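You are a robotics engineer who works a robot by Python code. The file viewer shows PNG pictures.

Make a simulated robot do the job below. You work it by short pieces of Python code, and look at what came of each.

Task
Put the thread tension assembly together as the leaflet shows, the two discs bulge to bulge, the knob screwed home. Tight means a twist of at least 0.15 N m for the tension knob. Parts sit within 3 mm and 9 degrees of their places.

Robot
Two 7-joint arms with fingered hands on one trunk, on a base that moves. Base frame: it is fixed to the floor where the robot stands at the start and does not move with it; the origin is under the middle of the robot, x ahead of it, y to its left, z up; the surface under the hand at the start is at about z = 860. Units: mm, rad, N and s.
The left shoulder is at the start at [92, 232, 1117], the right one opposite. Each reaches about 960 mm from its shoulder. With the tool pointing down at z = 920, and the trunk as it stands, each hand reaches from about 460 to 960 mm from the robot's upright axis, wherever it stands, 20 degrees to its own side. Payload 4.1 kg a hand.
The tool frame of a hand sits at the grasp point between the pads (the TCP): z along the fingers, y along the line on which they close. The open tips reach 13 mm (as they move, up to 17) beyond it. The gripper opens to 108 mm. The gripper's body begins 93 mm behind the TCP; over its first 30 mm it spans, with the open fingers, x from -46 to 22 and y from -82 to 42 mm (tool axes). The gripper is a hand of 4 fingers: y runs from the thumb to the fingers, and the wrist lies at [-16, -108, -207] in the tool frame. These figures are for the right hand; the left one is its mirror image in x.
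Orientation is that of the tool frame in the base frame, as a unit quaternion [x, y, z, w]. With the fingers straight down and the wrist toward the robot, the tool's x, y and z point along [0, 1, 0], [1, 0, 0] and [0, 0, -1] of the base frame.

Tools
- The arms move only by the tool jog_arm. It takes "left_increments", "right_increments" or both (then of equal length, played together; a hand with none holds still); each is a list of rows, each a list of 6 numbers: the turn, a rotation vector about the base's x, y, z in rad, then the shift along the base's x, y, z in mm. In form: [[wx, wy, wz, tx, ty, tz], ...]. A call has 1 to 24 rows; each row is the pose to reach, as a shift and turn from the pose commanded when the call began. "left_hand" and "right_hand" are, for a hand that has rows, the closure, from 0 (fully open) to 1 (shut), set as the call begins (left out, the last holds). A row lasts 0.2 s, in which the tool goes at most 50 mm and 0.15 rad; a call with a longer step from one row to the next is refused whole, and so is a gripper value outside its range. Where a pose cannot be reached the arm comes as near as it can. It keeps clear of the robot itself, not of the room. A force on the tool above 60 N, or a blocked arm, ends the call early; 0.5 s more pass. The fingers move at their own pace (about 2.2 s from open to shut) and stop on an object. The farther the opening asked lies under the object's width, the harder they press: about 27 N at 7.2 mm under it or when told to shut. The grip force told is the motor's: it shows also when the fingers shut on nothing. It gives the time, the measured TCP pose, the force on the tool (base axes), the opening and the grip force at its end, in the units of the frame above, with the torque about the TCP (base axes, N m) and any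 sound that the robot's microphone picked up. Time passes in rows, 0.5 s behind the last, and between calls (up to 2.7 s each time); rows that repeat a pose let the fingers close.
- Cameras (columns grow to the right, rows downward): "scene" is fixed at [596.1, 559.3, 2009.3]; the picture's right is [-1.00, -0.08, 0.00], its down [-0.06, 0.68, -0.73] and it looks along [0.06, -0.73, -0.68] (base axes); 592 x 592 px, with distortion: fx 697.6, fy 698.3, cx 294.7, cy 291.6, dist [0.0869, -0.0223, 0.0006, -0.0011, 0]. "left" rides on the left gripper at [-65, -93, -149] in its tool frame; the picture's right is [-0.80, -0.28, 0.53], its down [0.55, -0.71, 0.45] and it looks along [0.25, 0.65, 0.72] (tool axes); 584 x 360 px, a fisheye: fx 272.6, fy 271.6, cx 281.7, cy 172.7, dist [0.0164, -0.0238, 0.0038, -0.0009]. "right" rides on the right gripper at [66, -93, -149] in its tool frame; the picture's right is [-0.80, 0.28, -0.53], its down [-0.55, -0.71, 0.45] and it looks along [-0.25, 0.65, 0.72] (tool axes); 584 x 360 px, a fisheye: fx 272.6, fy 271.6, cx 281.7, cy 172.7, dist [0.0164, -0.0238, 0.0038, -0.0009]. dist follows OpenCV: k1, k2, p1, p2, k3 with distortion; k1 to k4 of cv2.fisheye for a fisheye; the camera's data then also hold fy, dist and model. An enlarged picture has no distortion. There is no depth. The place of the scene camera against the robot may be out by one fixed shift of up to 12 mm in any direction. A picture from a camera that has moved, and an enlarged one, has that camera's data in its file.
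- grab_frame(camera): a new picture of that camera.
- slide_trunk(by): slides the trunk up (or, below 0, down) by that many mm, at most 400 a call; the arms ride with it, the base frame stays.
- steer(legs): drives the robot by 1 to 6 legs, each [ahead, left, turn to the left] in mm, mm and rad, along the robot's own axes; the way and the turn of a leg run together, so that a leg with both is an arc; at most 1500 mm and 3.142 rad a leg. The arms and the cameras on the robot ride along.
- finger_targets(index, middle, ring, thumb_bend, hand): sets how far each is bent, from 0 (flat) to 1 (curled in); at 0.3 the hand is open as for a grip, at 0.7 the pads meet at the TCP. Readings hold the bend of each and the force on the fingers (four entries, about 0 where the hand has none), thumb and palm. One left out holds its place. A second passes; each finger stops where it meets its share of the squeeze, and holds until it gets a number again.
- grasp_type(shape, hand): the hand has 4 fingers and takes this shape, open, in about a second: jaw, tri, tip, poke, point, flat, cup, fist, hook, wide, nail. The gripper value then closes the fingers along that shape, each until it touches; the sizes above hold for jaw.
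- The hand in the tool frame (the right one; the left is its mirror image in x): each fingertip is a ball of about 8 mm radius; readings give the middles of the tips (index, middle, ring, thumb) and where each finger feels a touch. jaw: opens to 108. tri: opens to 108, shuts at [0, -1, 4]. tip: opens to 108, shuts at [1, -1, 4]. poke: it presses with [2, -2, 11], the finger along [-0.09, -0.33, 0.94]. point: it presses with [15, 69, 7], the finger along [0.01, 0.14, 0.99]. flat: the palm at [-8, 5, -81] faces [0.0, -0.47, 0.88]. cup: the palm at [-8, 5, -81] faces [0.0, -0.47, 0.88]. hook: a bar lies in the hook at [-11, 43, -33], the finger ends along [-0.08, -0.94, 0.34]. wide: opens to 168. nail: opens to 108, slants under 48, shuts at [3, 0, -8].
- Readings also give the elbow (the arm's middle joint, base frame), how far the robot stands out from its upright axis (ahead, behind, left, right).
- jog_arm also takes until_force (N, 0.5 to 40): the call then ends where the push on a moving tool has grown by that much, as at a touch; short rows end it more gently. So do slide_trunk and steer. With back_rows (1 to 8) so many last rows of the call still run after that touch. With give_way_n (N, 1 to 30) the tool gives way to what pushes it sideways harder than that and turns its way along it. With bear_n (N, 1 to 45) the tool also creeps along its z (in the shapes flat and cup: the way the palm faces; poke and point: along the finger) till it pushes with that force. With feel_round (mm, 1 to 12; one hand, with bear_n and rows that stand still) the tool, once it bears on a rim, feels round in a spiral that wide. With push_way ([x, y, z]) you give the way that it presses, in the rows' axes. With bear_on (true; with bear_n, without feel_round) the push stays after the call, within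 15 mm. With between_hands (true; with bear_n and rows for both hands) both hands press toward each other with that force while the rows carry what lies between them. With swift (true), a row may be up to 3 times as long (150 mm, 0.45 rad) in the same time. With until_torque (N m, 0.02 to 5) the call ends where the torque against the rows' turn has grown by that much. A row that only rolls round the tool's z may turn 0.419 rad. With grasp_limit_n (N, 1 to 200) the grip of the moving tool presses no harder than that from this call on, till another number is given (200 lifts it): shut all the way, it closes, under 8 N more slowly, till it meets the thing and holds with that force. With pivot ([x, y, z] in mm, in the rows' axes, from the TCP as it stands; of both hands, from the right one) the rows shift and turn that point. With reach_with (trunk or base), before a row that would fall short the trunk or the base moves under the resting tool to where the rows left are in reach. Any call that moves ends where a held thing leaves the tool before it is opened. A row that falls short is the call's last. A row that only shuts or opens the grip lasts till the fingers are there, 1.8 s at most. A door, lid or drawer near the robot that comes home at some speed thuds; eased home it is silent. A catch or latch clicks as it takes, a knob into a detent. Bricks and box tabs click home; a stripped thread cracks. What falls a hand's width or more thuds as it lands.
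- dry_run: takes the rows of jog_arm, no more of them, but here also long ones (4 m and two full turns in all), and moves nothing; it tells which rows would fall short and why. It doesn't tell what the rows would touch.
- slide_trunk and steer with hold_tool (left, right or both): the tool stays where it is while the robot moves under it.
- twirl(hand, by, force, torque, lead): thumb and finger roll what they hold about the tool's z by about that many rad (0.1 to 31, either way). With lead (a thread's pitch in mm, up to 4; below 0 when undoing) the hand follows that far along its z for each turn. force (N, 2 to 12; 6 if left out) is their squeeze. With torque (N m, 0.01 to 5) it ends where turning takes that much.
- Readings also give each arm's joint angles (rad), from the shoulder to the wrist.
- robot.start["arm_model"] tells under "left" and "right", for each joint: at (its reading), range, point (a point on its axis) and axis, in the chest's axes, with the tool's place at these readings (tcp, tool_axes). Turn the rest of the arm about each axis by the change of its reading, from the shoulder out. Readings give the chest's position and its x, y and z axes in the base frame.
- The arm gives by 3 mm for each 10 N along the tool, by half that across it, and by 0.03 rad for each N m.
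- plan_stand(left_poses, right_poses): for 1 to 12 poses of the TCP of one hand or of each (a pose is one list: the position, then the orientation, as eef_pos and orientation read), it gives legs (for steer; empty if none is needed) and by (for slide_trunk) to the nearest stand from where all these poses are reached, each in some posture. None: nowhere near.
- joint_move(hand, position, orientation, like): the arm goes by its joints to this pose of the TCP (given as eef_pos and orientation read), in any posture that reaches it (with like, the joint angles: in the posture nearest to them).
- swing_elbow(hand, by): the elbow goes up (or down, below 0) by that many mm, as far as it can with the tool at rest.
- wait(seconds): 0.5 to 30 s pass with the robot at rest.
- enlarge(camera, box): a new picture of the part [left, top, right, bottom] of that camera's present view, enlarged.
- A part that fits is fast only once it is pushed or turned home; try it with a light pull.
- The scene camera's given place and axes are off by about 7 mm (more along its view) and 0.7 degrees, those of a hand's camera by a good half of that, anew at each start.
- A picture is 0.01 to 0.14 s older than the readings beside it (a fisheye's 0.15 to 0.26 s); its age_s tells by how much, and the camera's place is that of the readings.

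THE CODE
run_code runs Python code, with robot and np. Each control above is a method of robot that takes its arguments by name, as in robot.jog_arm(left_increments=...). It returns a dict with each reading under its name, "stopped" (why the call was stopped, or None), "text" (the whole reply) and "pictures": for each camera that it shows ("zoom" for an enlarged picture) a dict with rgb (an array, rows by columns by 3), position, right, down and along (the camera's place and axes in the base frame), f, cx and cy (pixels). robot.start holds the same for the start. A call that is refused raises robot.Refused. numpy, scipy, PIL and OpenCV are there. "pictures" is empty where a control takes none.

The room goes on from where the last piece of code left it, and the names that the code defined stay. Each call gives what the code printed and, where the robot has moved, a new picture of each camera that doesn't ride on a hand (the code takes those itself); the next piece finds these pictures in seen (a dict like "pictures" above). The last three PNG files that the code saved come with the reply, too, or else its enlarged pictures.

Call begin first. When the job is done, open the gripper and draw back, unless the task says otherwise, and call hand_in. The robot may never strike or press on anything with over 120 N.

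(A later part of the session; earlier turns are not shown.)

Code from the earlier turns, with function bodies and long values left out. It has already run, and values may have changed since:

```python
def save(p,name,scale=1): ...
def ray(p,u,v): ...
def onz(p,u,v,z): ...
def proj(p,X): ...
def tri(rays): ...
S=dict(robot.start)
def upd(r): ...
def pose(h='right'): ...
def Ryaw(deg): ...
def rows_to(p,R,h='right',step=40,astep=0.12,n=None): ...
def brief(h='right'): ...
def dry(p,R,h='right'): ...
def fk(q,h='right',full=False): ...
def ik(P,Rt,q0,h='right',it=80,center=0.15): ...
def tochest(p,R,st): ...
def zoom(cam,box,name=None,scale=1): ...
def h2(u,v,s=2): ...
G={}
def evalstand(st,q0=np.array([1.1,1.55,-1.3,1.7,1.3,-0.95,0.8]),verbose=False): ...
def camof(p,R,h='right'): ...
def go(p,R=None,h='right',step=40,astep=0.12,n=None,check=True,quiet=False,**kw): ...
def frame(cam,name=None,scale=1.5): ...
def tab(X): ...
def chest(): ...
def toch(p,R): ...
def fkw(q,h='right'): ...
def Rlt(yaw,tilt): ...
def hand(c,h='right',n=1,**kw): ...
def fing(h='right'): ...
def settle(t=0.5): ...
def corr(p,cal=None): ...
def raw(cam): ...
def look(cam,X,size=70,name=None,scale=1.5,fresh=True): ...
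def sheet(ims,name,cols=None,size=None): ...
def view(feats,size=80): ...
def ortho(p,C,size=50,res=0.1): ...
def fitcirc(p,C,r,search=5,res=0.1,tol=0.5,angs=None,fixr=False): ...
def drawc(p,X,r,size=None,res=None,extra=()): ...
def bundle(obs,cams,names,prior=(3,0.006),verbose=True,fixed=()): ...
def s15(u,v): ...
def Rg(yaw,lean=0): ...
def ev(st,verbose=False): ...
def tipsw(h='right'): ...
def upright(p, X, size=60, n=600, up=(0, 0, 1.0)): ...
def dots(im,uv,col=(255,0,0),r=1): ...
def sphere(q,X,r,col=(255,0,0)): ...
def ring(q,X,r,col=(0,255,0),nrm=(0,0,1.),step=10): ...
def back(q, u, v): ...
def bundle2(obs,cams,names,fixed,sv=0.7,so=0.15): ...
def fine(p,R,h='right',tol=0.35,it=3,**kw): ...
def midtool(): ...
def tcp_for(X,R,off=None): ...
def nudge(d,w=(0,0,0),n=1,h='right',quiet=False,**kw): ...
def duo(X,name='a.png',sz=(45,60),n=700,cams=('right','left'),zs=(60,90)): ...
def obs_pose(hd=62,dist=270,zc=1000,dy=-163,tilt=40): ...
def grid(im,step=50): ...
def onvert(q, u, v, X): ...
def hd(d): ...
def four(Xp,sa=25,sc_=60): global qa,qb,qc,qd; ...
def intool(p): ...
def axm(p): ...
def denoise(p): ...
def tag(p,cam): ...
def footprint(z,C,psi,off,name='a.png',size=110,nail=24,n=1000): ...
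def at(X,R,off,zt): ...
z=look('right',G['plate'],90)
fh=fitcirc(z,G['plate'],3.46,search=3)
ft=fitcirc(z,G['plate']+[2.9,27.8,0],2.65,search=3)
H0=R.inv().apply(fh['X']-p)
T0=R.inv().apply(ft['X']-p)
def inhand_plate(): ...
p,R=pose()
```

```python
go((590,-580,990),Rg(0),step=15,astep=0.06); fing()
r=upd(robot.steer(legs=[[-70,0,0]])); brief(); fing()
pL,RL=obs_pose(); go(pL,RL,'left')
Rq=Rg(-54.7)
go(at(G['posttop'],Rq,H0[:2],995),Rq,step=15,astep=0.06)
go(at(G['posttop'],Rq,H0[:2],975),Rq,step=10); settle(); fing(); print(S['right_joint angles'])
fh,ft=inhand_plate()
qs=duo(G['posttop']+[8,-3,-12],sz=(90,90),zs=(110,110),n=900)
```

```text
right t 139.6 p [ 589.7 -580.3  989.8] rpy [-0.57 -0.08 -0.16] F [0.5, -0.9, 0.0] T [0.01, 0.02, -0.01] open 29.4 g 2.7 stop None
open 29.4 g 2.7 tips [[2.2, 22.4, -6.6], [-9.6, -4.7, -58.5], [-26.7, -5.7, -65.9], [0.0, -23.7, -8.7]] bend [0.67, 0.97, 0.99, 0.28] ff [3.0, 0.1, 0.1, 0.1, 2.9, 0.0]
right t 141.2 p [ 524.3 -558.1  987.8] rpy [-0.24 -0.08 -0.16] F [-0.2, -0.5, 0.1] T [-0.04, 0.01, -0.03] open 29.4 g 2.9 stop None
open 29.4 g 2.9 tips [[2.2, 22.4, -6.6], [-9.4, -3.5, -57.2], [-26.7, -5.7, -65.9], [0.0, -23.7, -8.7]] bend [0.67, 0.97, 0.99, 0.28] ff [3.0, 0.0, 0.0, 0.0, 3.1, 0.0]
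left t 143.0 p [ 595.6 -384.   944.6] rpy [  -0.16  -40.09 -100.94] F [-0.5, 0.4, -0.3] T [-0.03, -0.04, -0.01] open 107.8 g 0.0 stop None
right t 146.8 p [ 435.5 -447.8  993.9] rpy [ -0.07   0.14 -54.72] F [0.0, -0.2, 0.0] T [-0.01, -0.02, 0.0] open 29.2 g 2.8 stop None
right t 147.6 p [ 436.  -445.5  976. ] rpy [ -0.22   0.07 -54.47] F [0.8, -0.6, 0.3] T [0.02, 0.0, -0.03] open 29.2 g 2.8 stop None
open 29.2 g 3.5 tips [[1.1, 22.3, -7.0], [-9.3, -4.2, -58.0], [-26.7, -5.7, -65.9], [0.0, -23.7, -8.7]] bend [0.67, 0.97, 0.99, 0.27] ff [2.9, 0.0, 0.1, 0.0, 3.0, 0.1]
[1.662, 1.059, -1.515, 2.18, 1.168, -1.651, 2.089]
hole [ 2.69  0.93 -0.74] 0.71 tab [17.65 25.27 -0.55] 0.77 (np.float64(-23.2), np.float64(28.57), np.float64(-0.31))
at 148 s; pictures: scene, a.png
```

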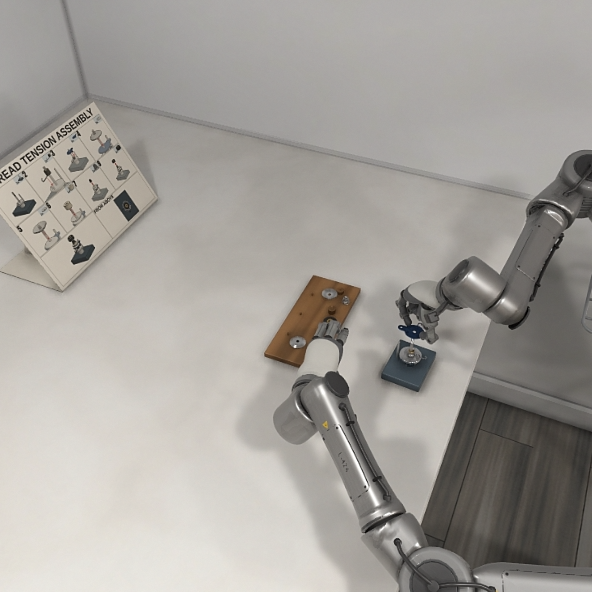

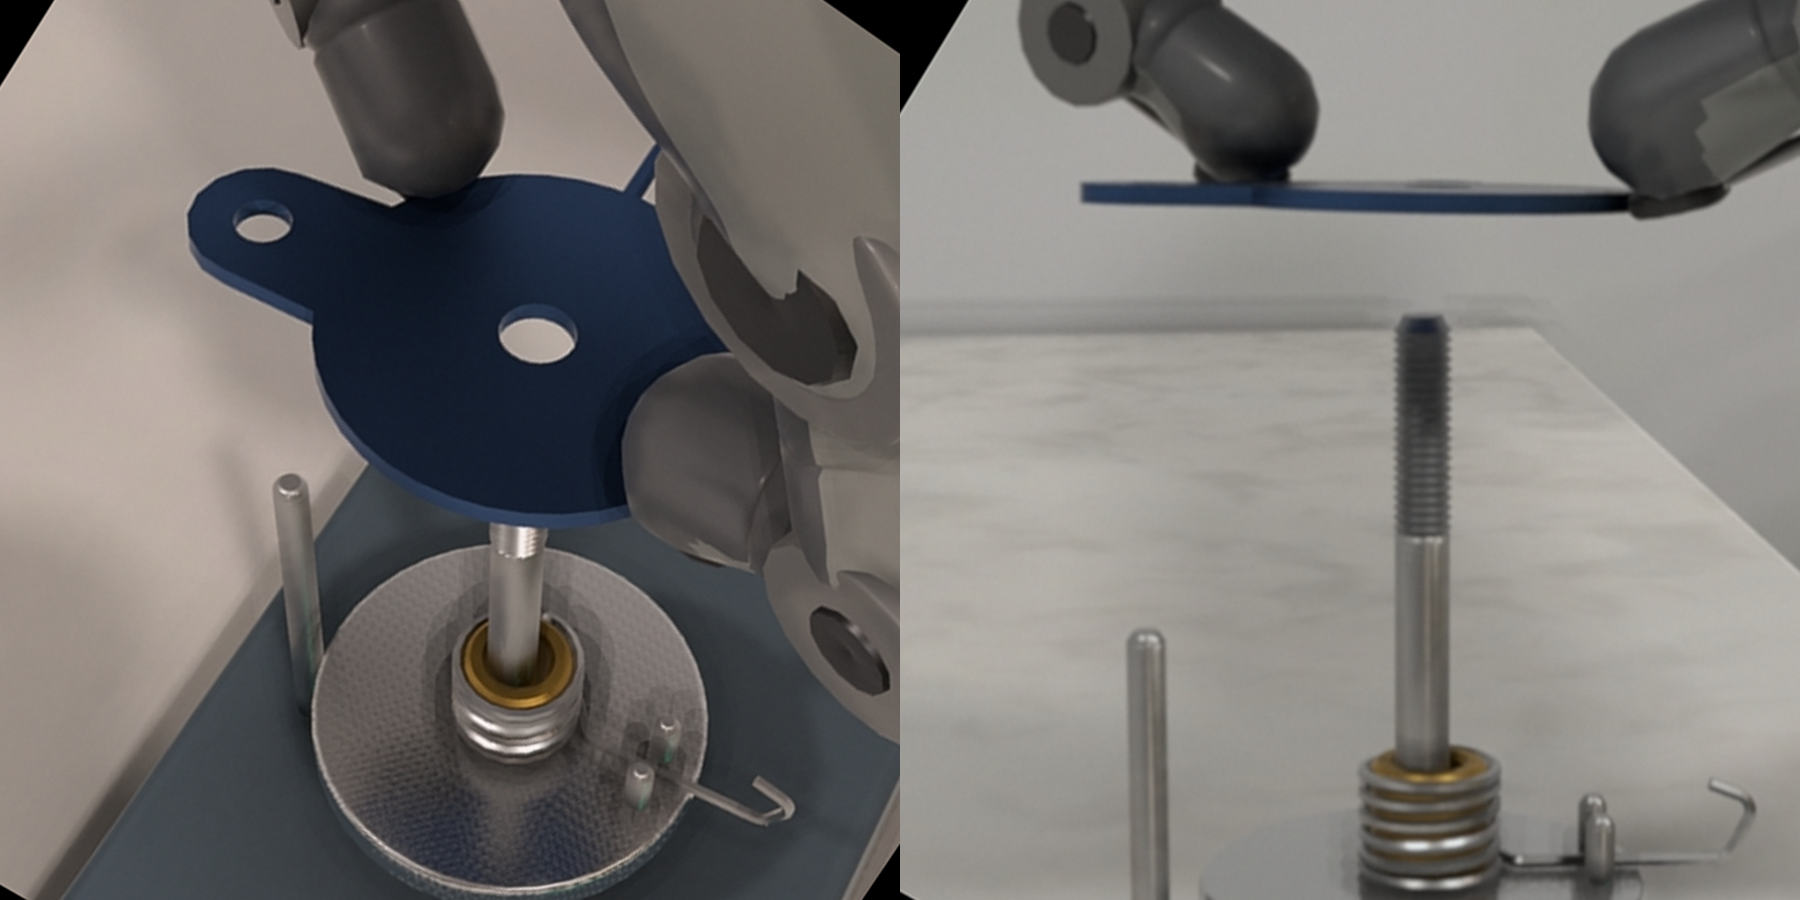

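```python
def T2(a,b,qs_=None):
    qs_=qs_ or qs; X,res=tri([ray(qs_[0],*a),ray(qs_[1],*b)]); return X,round(float(res[0]),2)
hole,e1=T2((538,333),(540,184)); gd,e2=T2((290,485),(246,633)); thr,e3=T2((518,531),(522,536))
tabh=onz(qs[0],262,221,hole[2]+0.3)
print('hole',hole,e1,'guide',gd,e2,'thr',thr,e3,'tab',tabh,'top',onvert(qs[1],522,317,thr))
print('off',hole-thr,'taboff',tabh-gd,hd(gd-thr),hd(tabh-hole))
```

```text
hole [ 438.91 -444.15  977.91] 0.58 guide [ 465.43 -456.93  932.72] 0.5 thr [ 439.73 -446.55  942.42] 0.32 tab [ 464.51 -454.32  978.21] top [ 440.09 -446.74  964.79]
off [-0.82  2.4  35.48] taboff [-0.93  2.6  45.49] (np.float64(-22.0), np.float64(27.72), np.float64(-9.7)) (np.float64(-21.7), np.float64(27.54), np.float64(0.3))
at 148 s; pictures: none, as the robot has not moved
```

```python
nudge([0.85,-2.4,-9],n=3); settle()
qs=duo(G['posttop']+[8,-3,-12],sz=(75,75),zs=(90,90),n=900)
```

```text
right t 149.2 p [ 435.5 -447.4  966.5] rpy [ -0.11   0.03 -54.72] F [0.3, -0.8, 0.1] T [-0.03, -0.02, -0.04] open 29.2 g 3.6 stop None
at 150 s; pictures: scene, a.png
```

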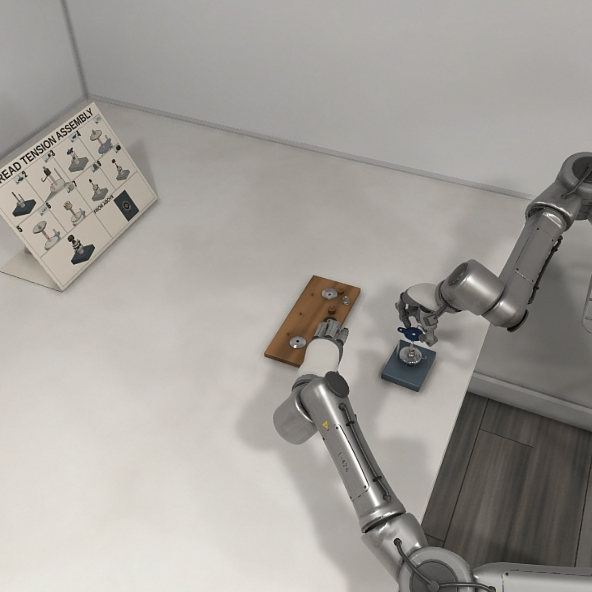

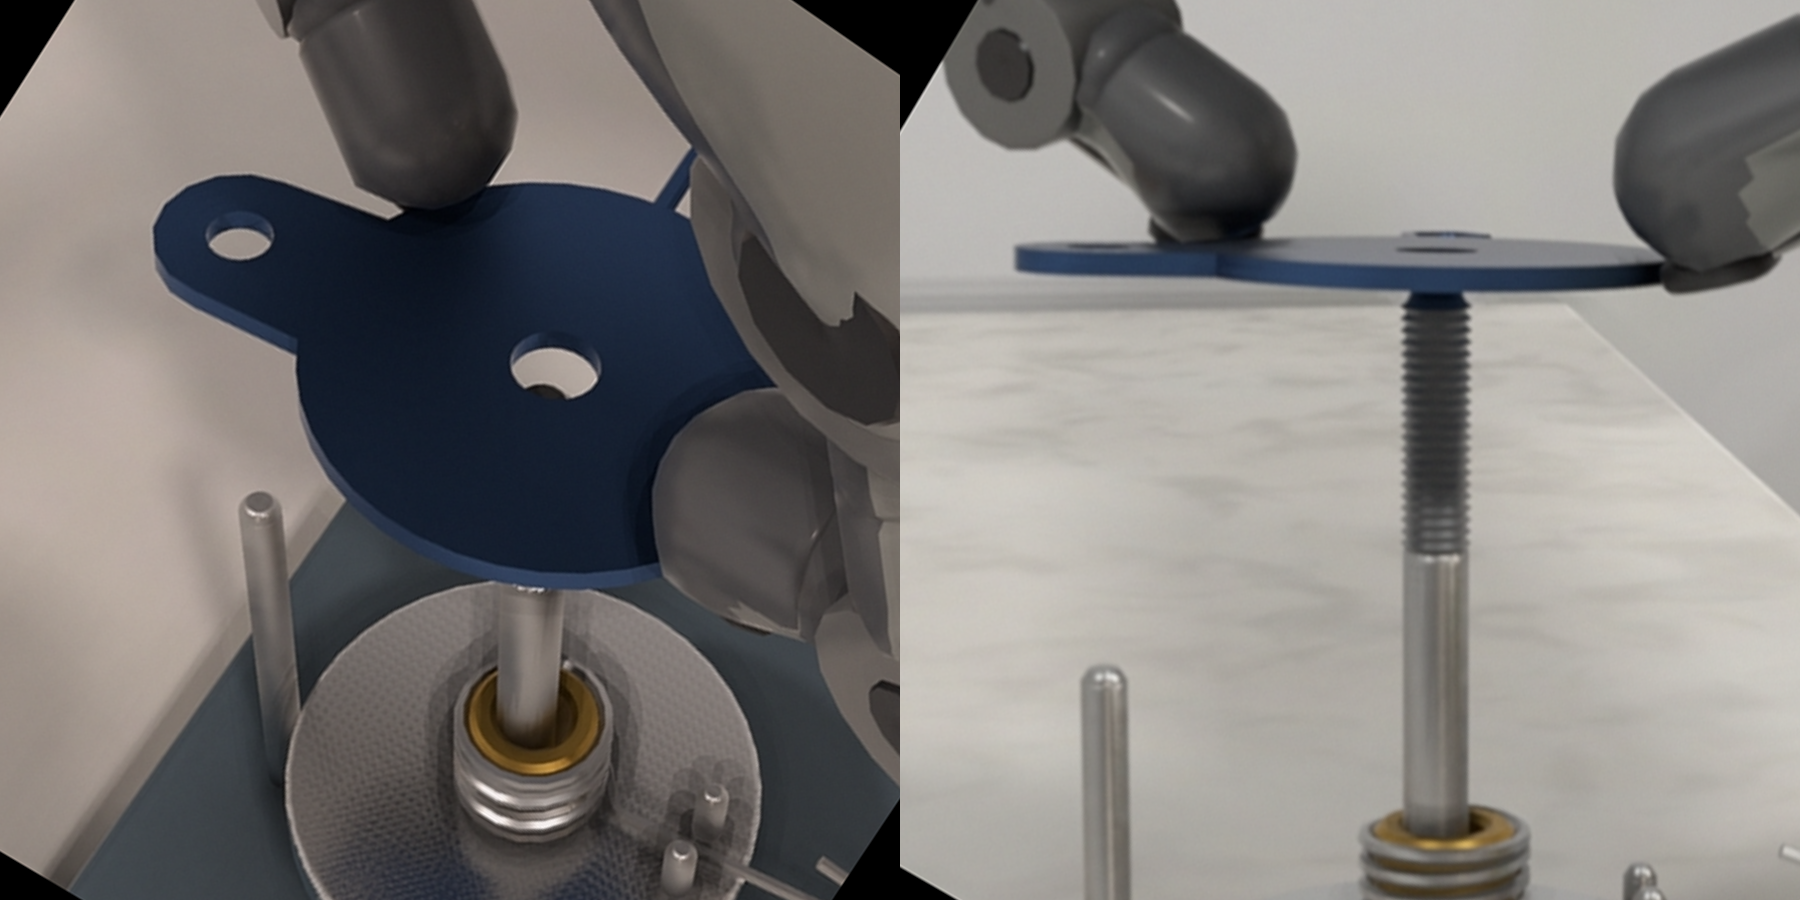

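```python
hole,e1=T2((555,366),(537,250)); top,e2=T2((543,405),(536,290)); gd,e3=T2((259,504),(204,670)); tabh,e4=T2((240,236),(199,246))
print(hole,e1,top,e2,gd,e3,tabh,e4); print('off',hole-top,'tab',tabh-gd)
```

```text
[ 439.08 -446.74  967.72] 0.95 [ 439.84 -445.32  964.59] 0.99 [ 465.55 -456.23  932.74] 0.78 [ 465.06 -457.22  968.25] 0.83
off [-0.76 -1.42  3.13] tab [-0.49 -0.98 35.52]
at 150 s; pictures: none, as the robot has not moved
```

```python
nudge([0.7,1.25,-1.5],n=2); settle(); print(S['right_mean force']); fing()
qs=duo(G['posttop']+[0,0,0],sz=(40,40),zs=(60,75),n=700)
```

```text
right t 150.6 p [ 436.5 -446.8  966.8] rpy [ -0.11   0.03 -54.72] F [-0.1, -0.9, -0.1] T [-0.01, -0.01, 0.02] open 29.2 g 3.1 stop None
[-0.27, -0.09, -0.17]
open 29.2 g 2.9 tips [[1.1, 22.3, -7.0], [-9.3, -4.2, -58.0], [-26.7, -5.7, -65.9], [0.0, -23.7, -8.7]] bend [0.67, 0.97, 0.99, 0.27] ff [2.8, 0.0, 0.1, 0.0, 2.9, 0.0]
at 151 s; pictures: scene, a.png
```

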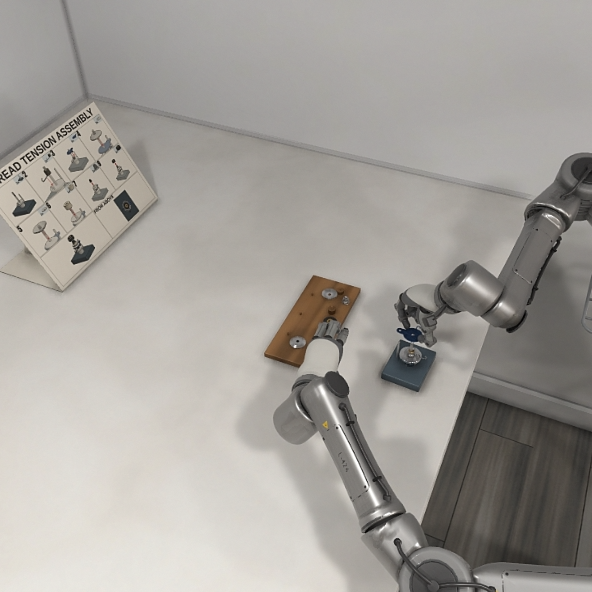

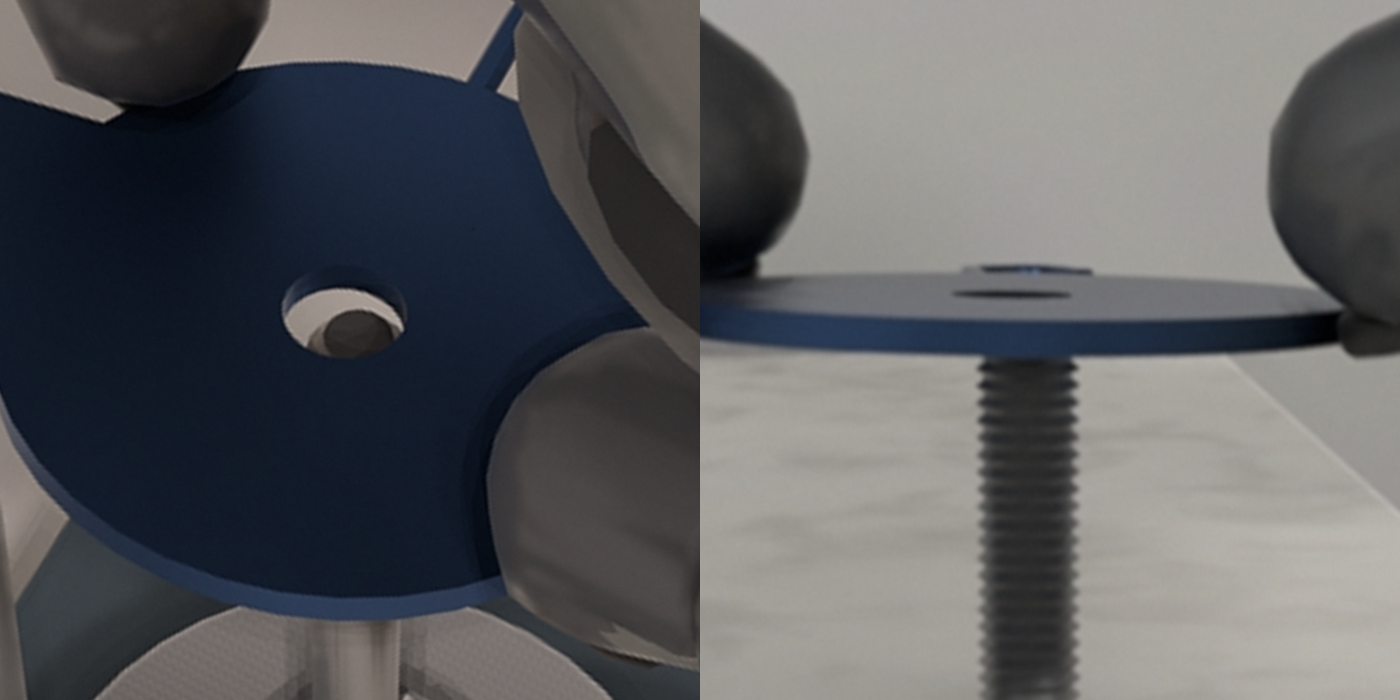

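```python
rows=[[0,0,0,-0.6,0.25,-0.6*i] for i in range(0,9)]
r=upd(robot.jog_arm(right_increments=rows,until_force=1.8)); brief(); settle(); print(S['right_mean force']); fing()
qs=duo(G['posttop']+[4,-2,-4],sz=(60,70),zs=(70,80),n=800)
```

```text
right t 153.4 p [ 436.8 -447.8  960.3] rpy [ -0.11   0.03 -54.72] F [0.2, 1.1, 0.3] T [0.01, 0.04, 0.0] open 29.2 g 3.2 stop None
[0.07, -0.04, -0.33]
open 29.2 g 3.3 tips [[1.1, 22.3, -7.0], [-9.3, -4.2, -58.0], [-26.7, -5.7, -65.9], [0.0, -23.7, -8.7]] bend [0.67, 0.97, 0.99, 0.27] ff [2.9, 0.0, 0.0, 0.0, 3.0, 0.1]
at 154 s; pictures: scene, a.png
```

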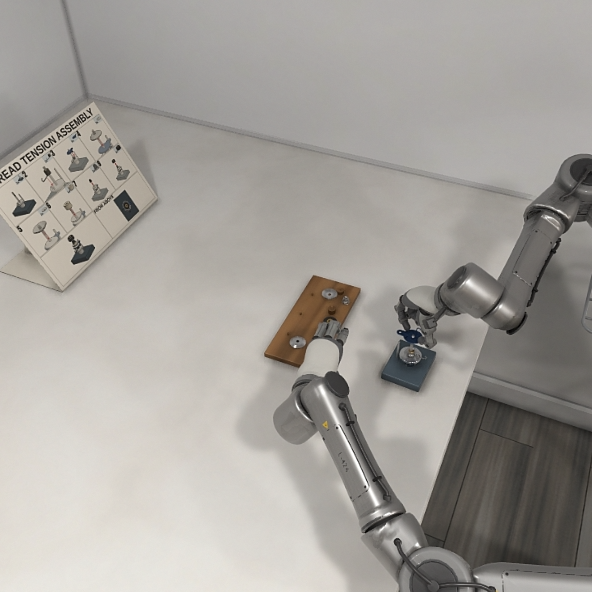

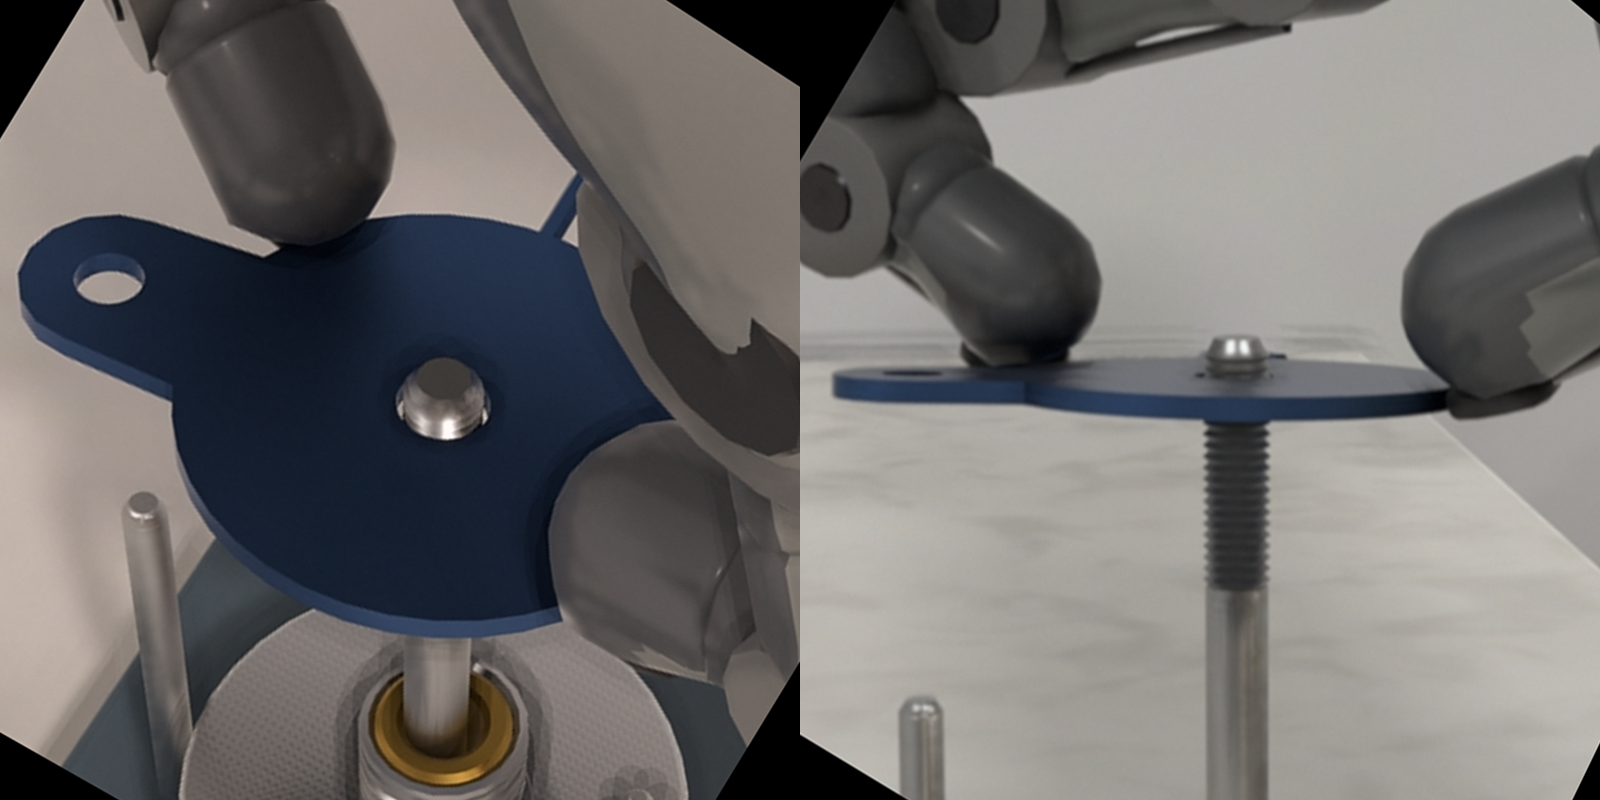

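```python
r=nudge([0,0,-25],n=20,until_force=2.0); settle(); print(S['right_mean force']); fing()
qs=duo(G['posttop']+[10,-4,-22],sz=(70,80),zs=(80,90),n=900)
```

```text
right t 158.4 p [ 437.4 -447.5  935. ] rpy [ -0.18   0.18 -54.72] F [0.6, -0.3, -0.2] T [0.0, 0.0, -0.02] open 29.2 g 2.8 stop None
[-0.51, 0.51, -0.14]
open 29.2 g 2.8 tips [[0.9, 21.7, -6.9], [-9.3, -4.2, -58.0], [-26.7, -5.7, -65.9], [0.0, -23.7, -8.7]] bend [0.67, 0.97, 0.99, 0.27] ff [3.1, 0.1, 0.0, 0.0, 3.1, 0.1]
at 159 s; pictures: scene, a.png
```

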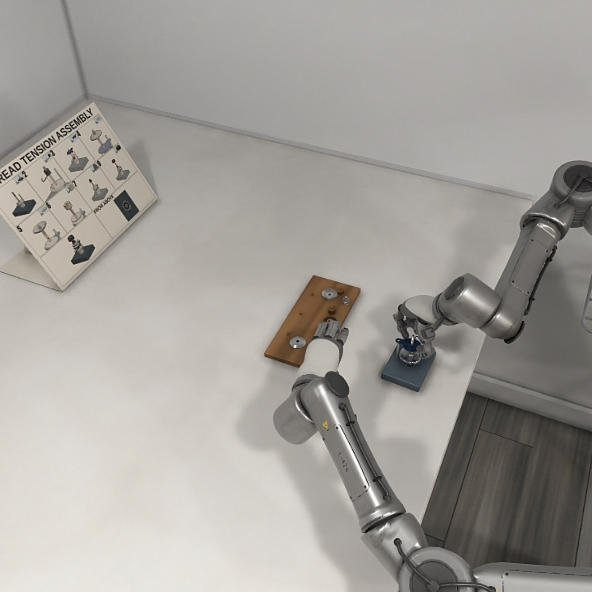

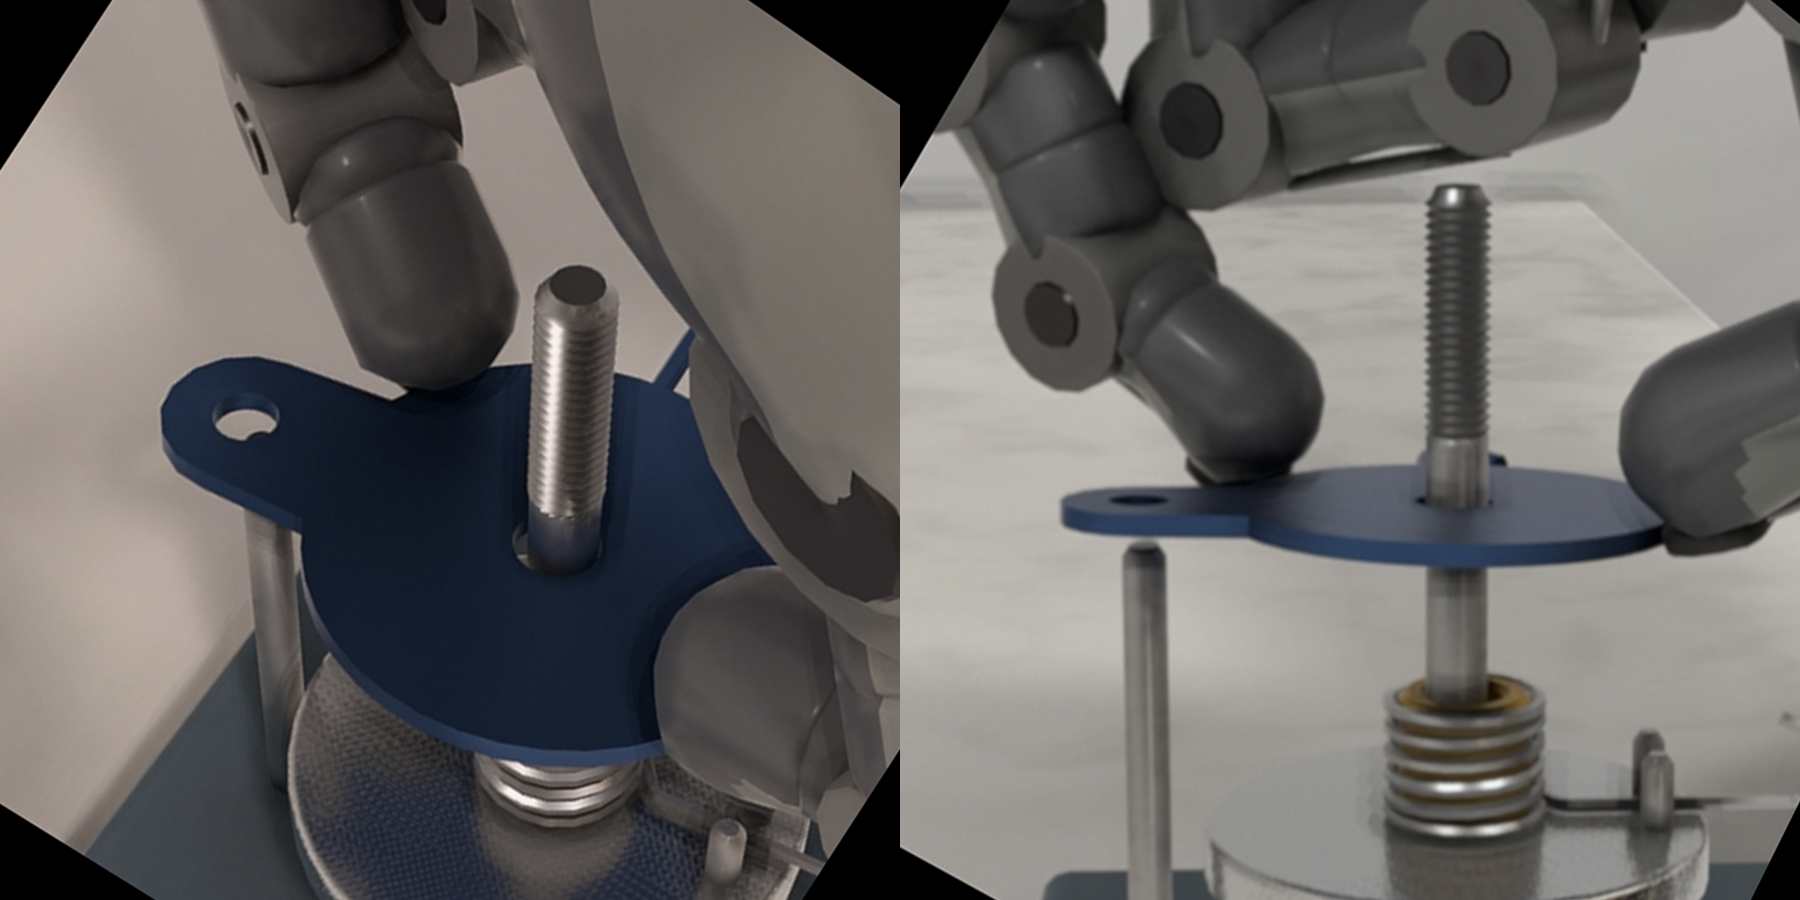

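```python
rows=[[0,0,0,-0.45,-0.25,-0.7*i] for i in range(0,11)]
r=upd(robot.jog_arm(right_increments=rows,until_force=1.8)); brief(); settle(); print(S['right_mean force']); fing()
qs=duo(G['posttop']+[10,-4,-22],sz=(70,80),zs=(80,90),n=900)
```

```text
right t 161.6 p [ 436.4 -446.7  927.7] rpy [ -0.18   0.18 -54.72] F [0.2, 0.1, -0.5] T [0.01, 0.01, -0.01] open 29.2 g 3.3 stop None
[0.0, -0.2, 0.03]
open 29.2 g 3.0 tips [[0.9, 21.7, -6.9], [-9.3, -4.2, -58.0], [-26.7, -5.7, -65.9], [0.0, -23.7, -8.7]] bend [0.67, 0.97, 0.99, 0.27] ff [2.8, 0.0, 0.0, 0.0, 2.7, 0.0]
at 162 s; pictures: scene, a.png
```

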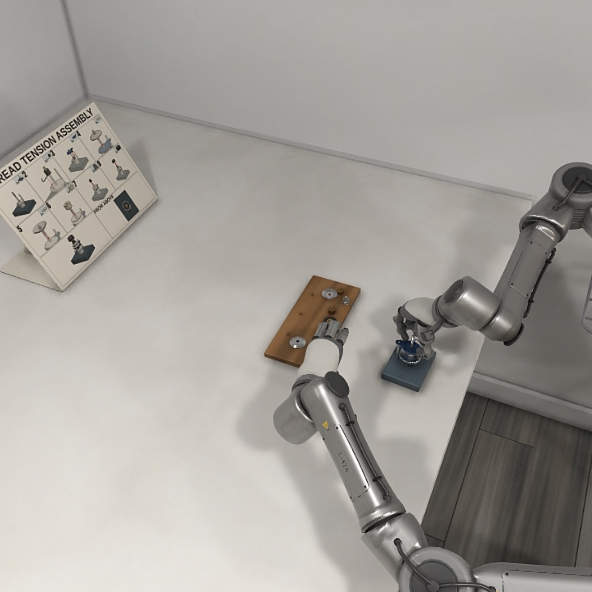

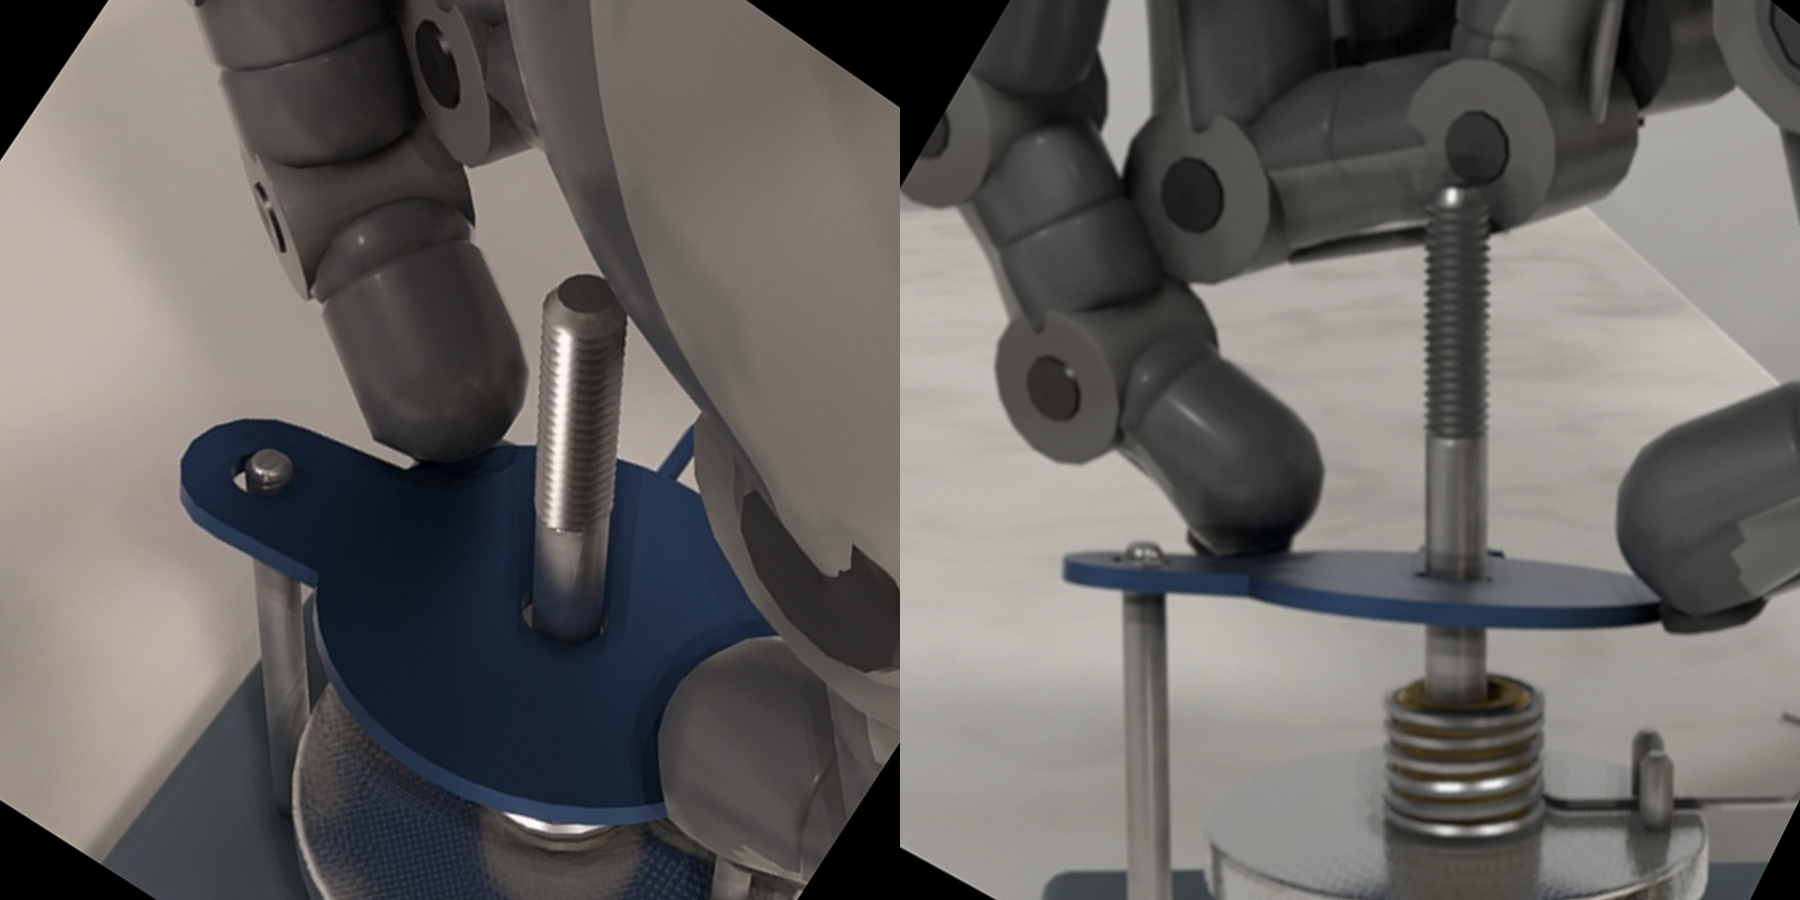

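```python
rows=[[0,0,0,-0.2,-0.1,-0.7*i] for i in range(1,13)]
r=upd(robot.jog_arm(right_increments=rows,until_force=1.8)); brief(); settle(); print(S['right_mean force']); fing()
qs=duo(G['posttop']+[6,-2,-30],sz=(75,85),zs=(85,95),n=900)
```

```text
right t 165.0 p [ 436.5 -448.5  919.7] rpy [ -0.11   0.03 -54.72] F [0.4, -0.2, 0.2] T [-0.02, 0.02, -0.01] open 29.3 g 3.1 stop None
[-0.07, -0.37, -0.01]
open 29.3 g 3.3 tips [[0.9, 21.7, -6.9], [-9.3, -4.2, -58.0], [-26.7, -5.7, -65.9], [0.0, -23.7, -8.7]] bend [0.67, 0.97, 0.99, 0.28] ff [2.7, 0.0, 0.0, 0.1, 2.8, 0.0]
at 166 s; pictures: scene, a.png
```

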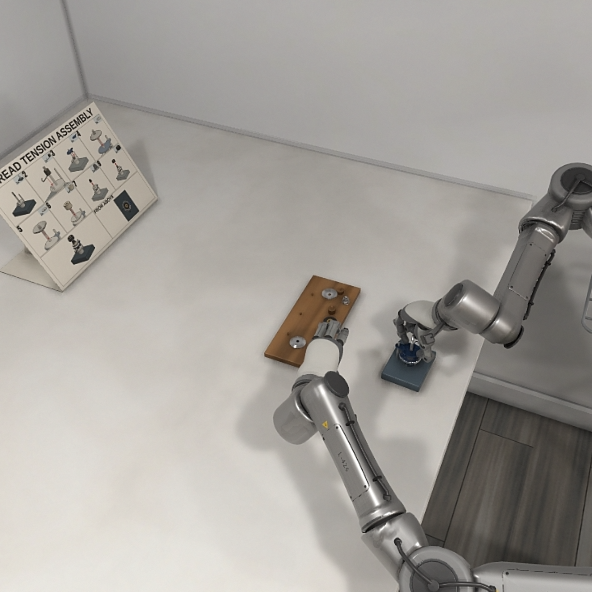

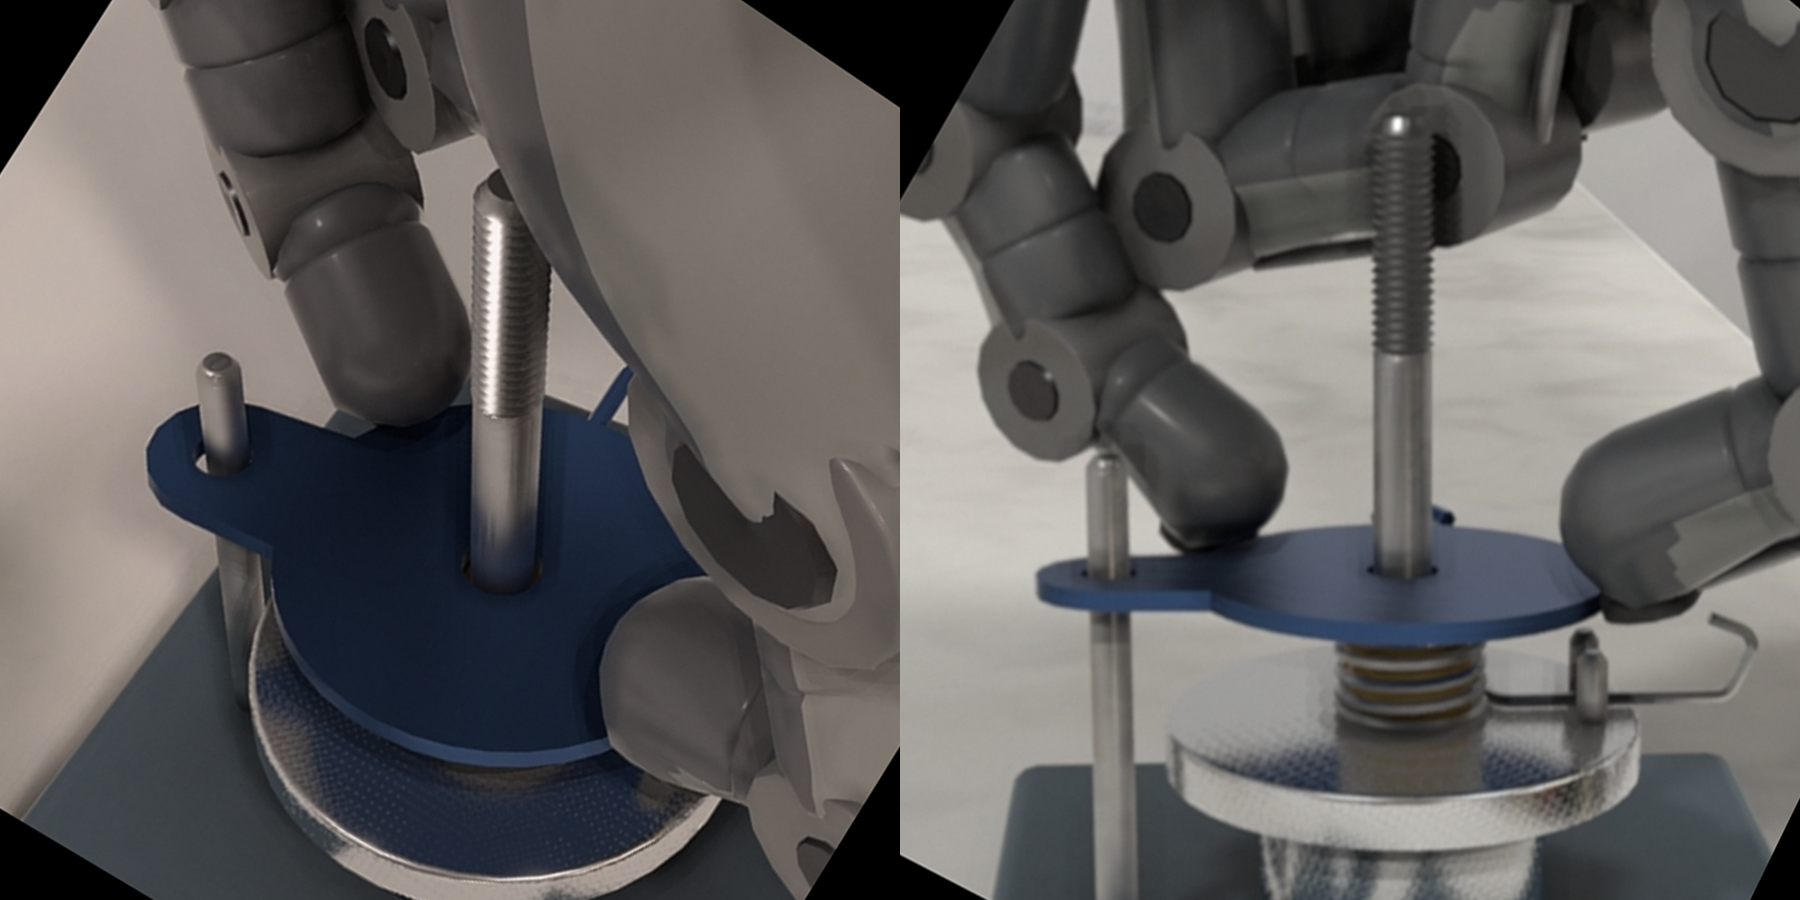

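```python
hand(0.64,n=5); fing(); brief()
rows=[[0,0,0,-0.8,-0.5,4*i] for i in range(0,20)]
r=upd(robot.jog_arm(right_increments=rows,until_force=4)); brief(); settle()
X=G['posttop']+[0,0,-38]
qs=duo(X,sz=(85,85,85),zs=(100,100,100),n=660,cams=('scene','left','right'))
```

```text
open 37.5 g 0.0 tips [[0.2, 26.6, -6.4], [-9.1, -4.1, -50.6], [-26.5, -7.7, -60.0], [-0.6, -27.8, -8.0]] bend [0.62, 0.93, 0.95, 0.29] ff [0.0, 0.0, 0.0, 0.1, 0.0, 0.0]
right t 167.5 p [ 436.5 -448.4  919.7] rpy [ -0.11   0.03 -54.72] F [0.3, 0.5, -0.7] T [0.02, 0.0, 0.01] open 37.5 g 0.0 stop None
right t 172.1 p [ 435.4 -447.7  995.7] rpy [ -0.18   0.18 -54.72] F [-0.6, -0.1, -0.2] T [-0.01, -0.01, -0.03] open 37.5 g 0.1 stop None
at 173 s; pictures: scene, a.png
```

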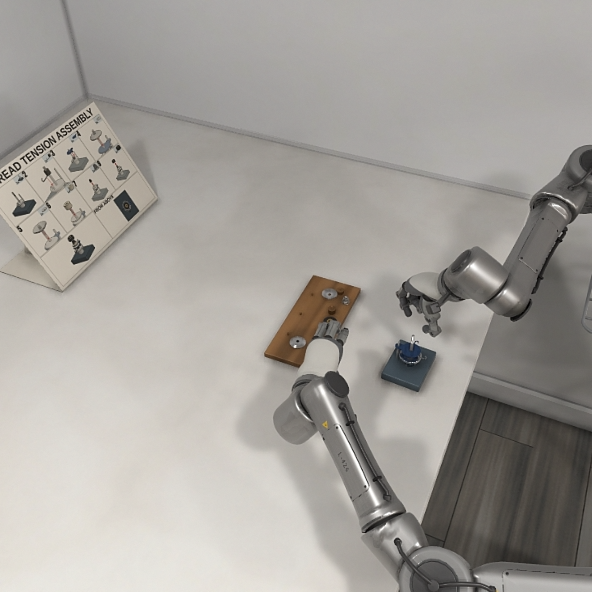

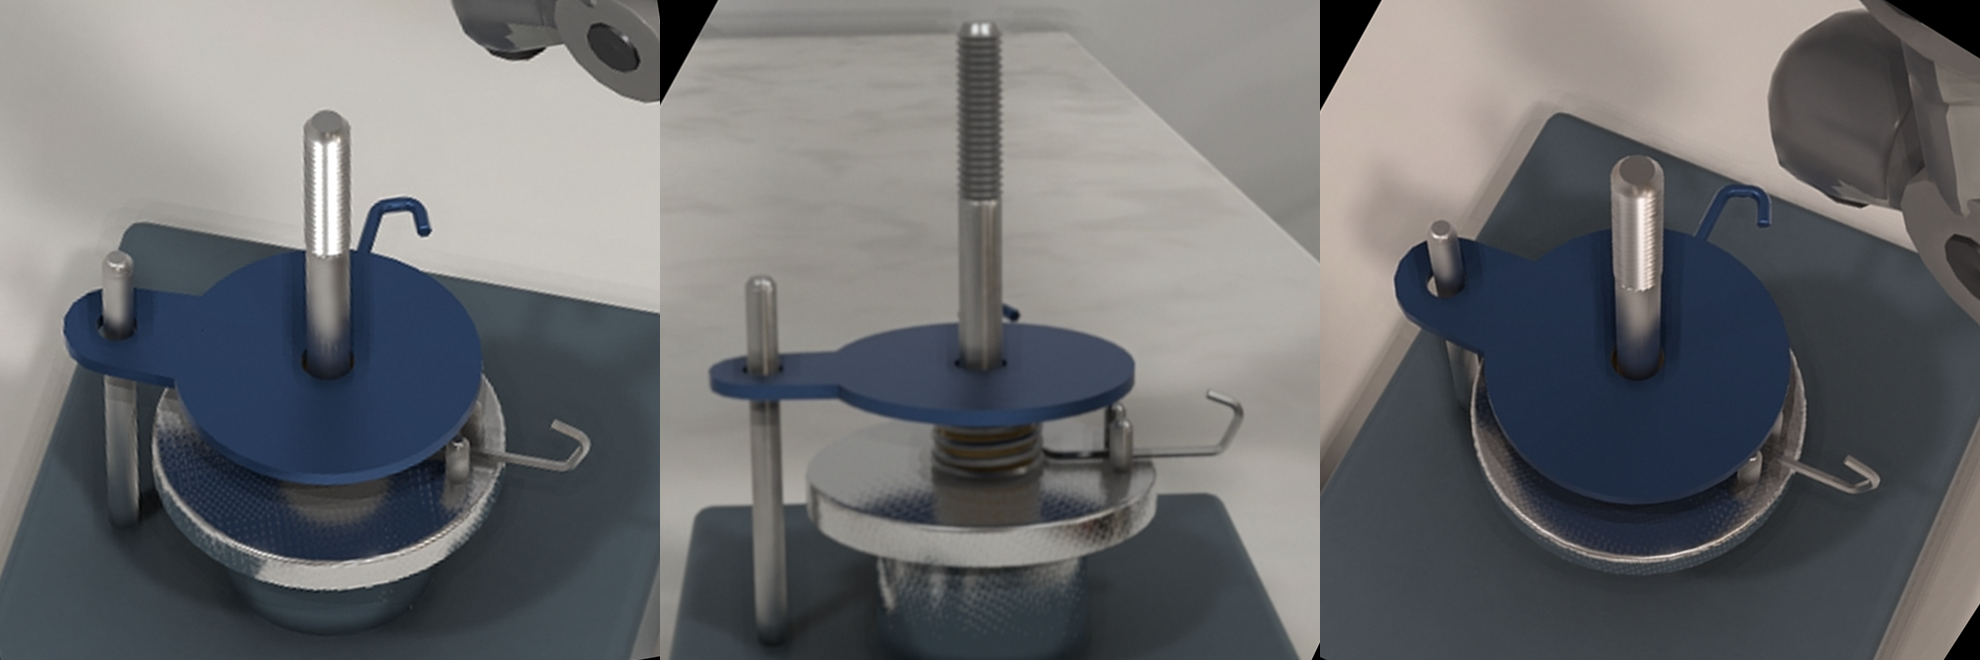

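```python
go((680,-270,965),Rlt(-90,36),'left')
go((520,-470,1010),Rg(-20)); go((640,-495,980),Rg(12)); hand(0.67,n=4); fing()
Rp=Rg(12)
go(at(G['discA'],Rp,(2.3,0.5),892),Rp,step=20); settle(); print(S['right_joint angles'])
def meas(name,r,dz=0,size=80,search=3,**kw):
    X=G[name]+[0,0,dz]; z=look('right',X,size); f=fitcirc(z,X,r,search=search,**kw); p,R=pose(); t=R.inv().apply(f['X']-p)
    print(name,f['X'],'r',round(f['r'],2),'q',round(f['q'],2),'tool',t); return f,t
f,t=meas('discA',3.4)
qs=duo(G['discA']+[0,0,5],sz=(90,90),zs=(110,110),n=800)
```

```text
left t 174.5 p [ 681.6 -268.7  963.9] rpy [  0.4  -36.11 -90.13] F [-0.7, -0.5, 0.2] T [0.02, 0.05, -0.01] open 107.8 g 0.1 stop None
right t 176.2 p [ 519.7 -470.  1010.2] rpy [ -0.35   0.1  -19.79] F [0.7, -0.5, 0.4] T [0.0, -0.02, -0.03] open 37.5 g 0.1 stop None
right t 178.3 p [ 639.1 -497.4  979.1] rpy [ 0.56 -0.14 11.61] F [-1.3, -0.4, -0.4] T [-0.01, -0.01, 0.01] open 37.5 g 0.0 stop None
open 35.7 g 0.1 tips [[0.7, 26.4, -8.2], [-9.1, -4.1, -50.6], [-26.5, -7.7, -60.0], [-0.6, -26.1, -8.8]] bend [0.64, 0.93, 0.95, 0.29] ff [0.0, 0.0, 0.0, 0.1, 0.0, 0.0]
right t 181.4 p [ 681.5 -497.2  891.3] rpy [-0.18 -0.14 12.34] F [0.1, -0.7, 0.0] T [0.06, 0.0, 0.01] open 35.8 g 0.0 stop None
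[1.454, 0.648, -1.356, 0.986, 1.56, -0.829, 0.098]
discA [ 681.18 -495.02  879.66] r 3.51 q 0.88 tool [ 2.22 -0.28 11.23]
at 182 s; pictures: scene, a.png
```

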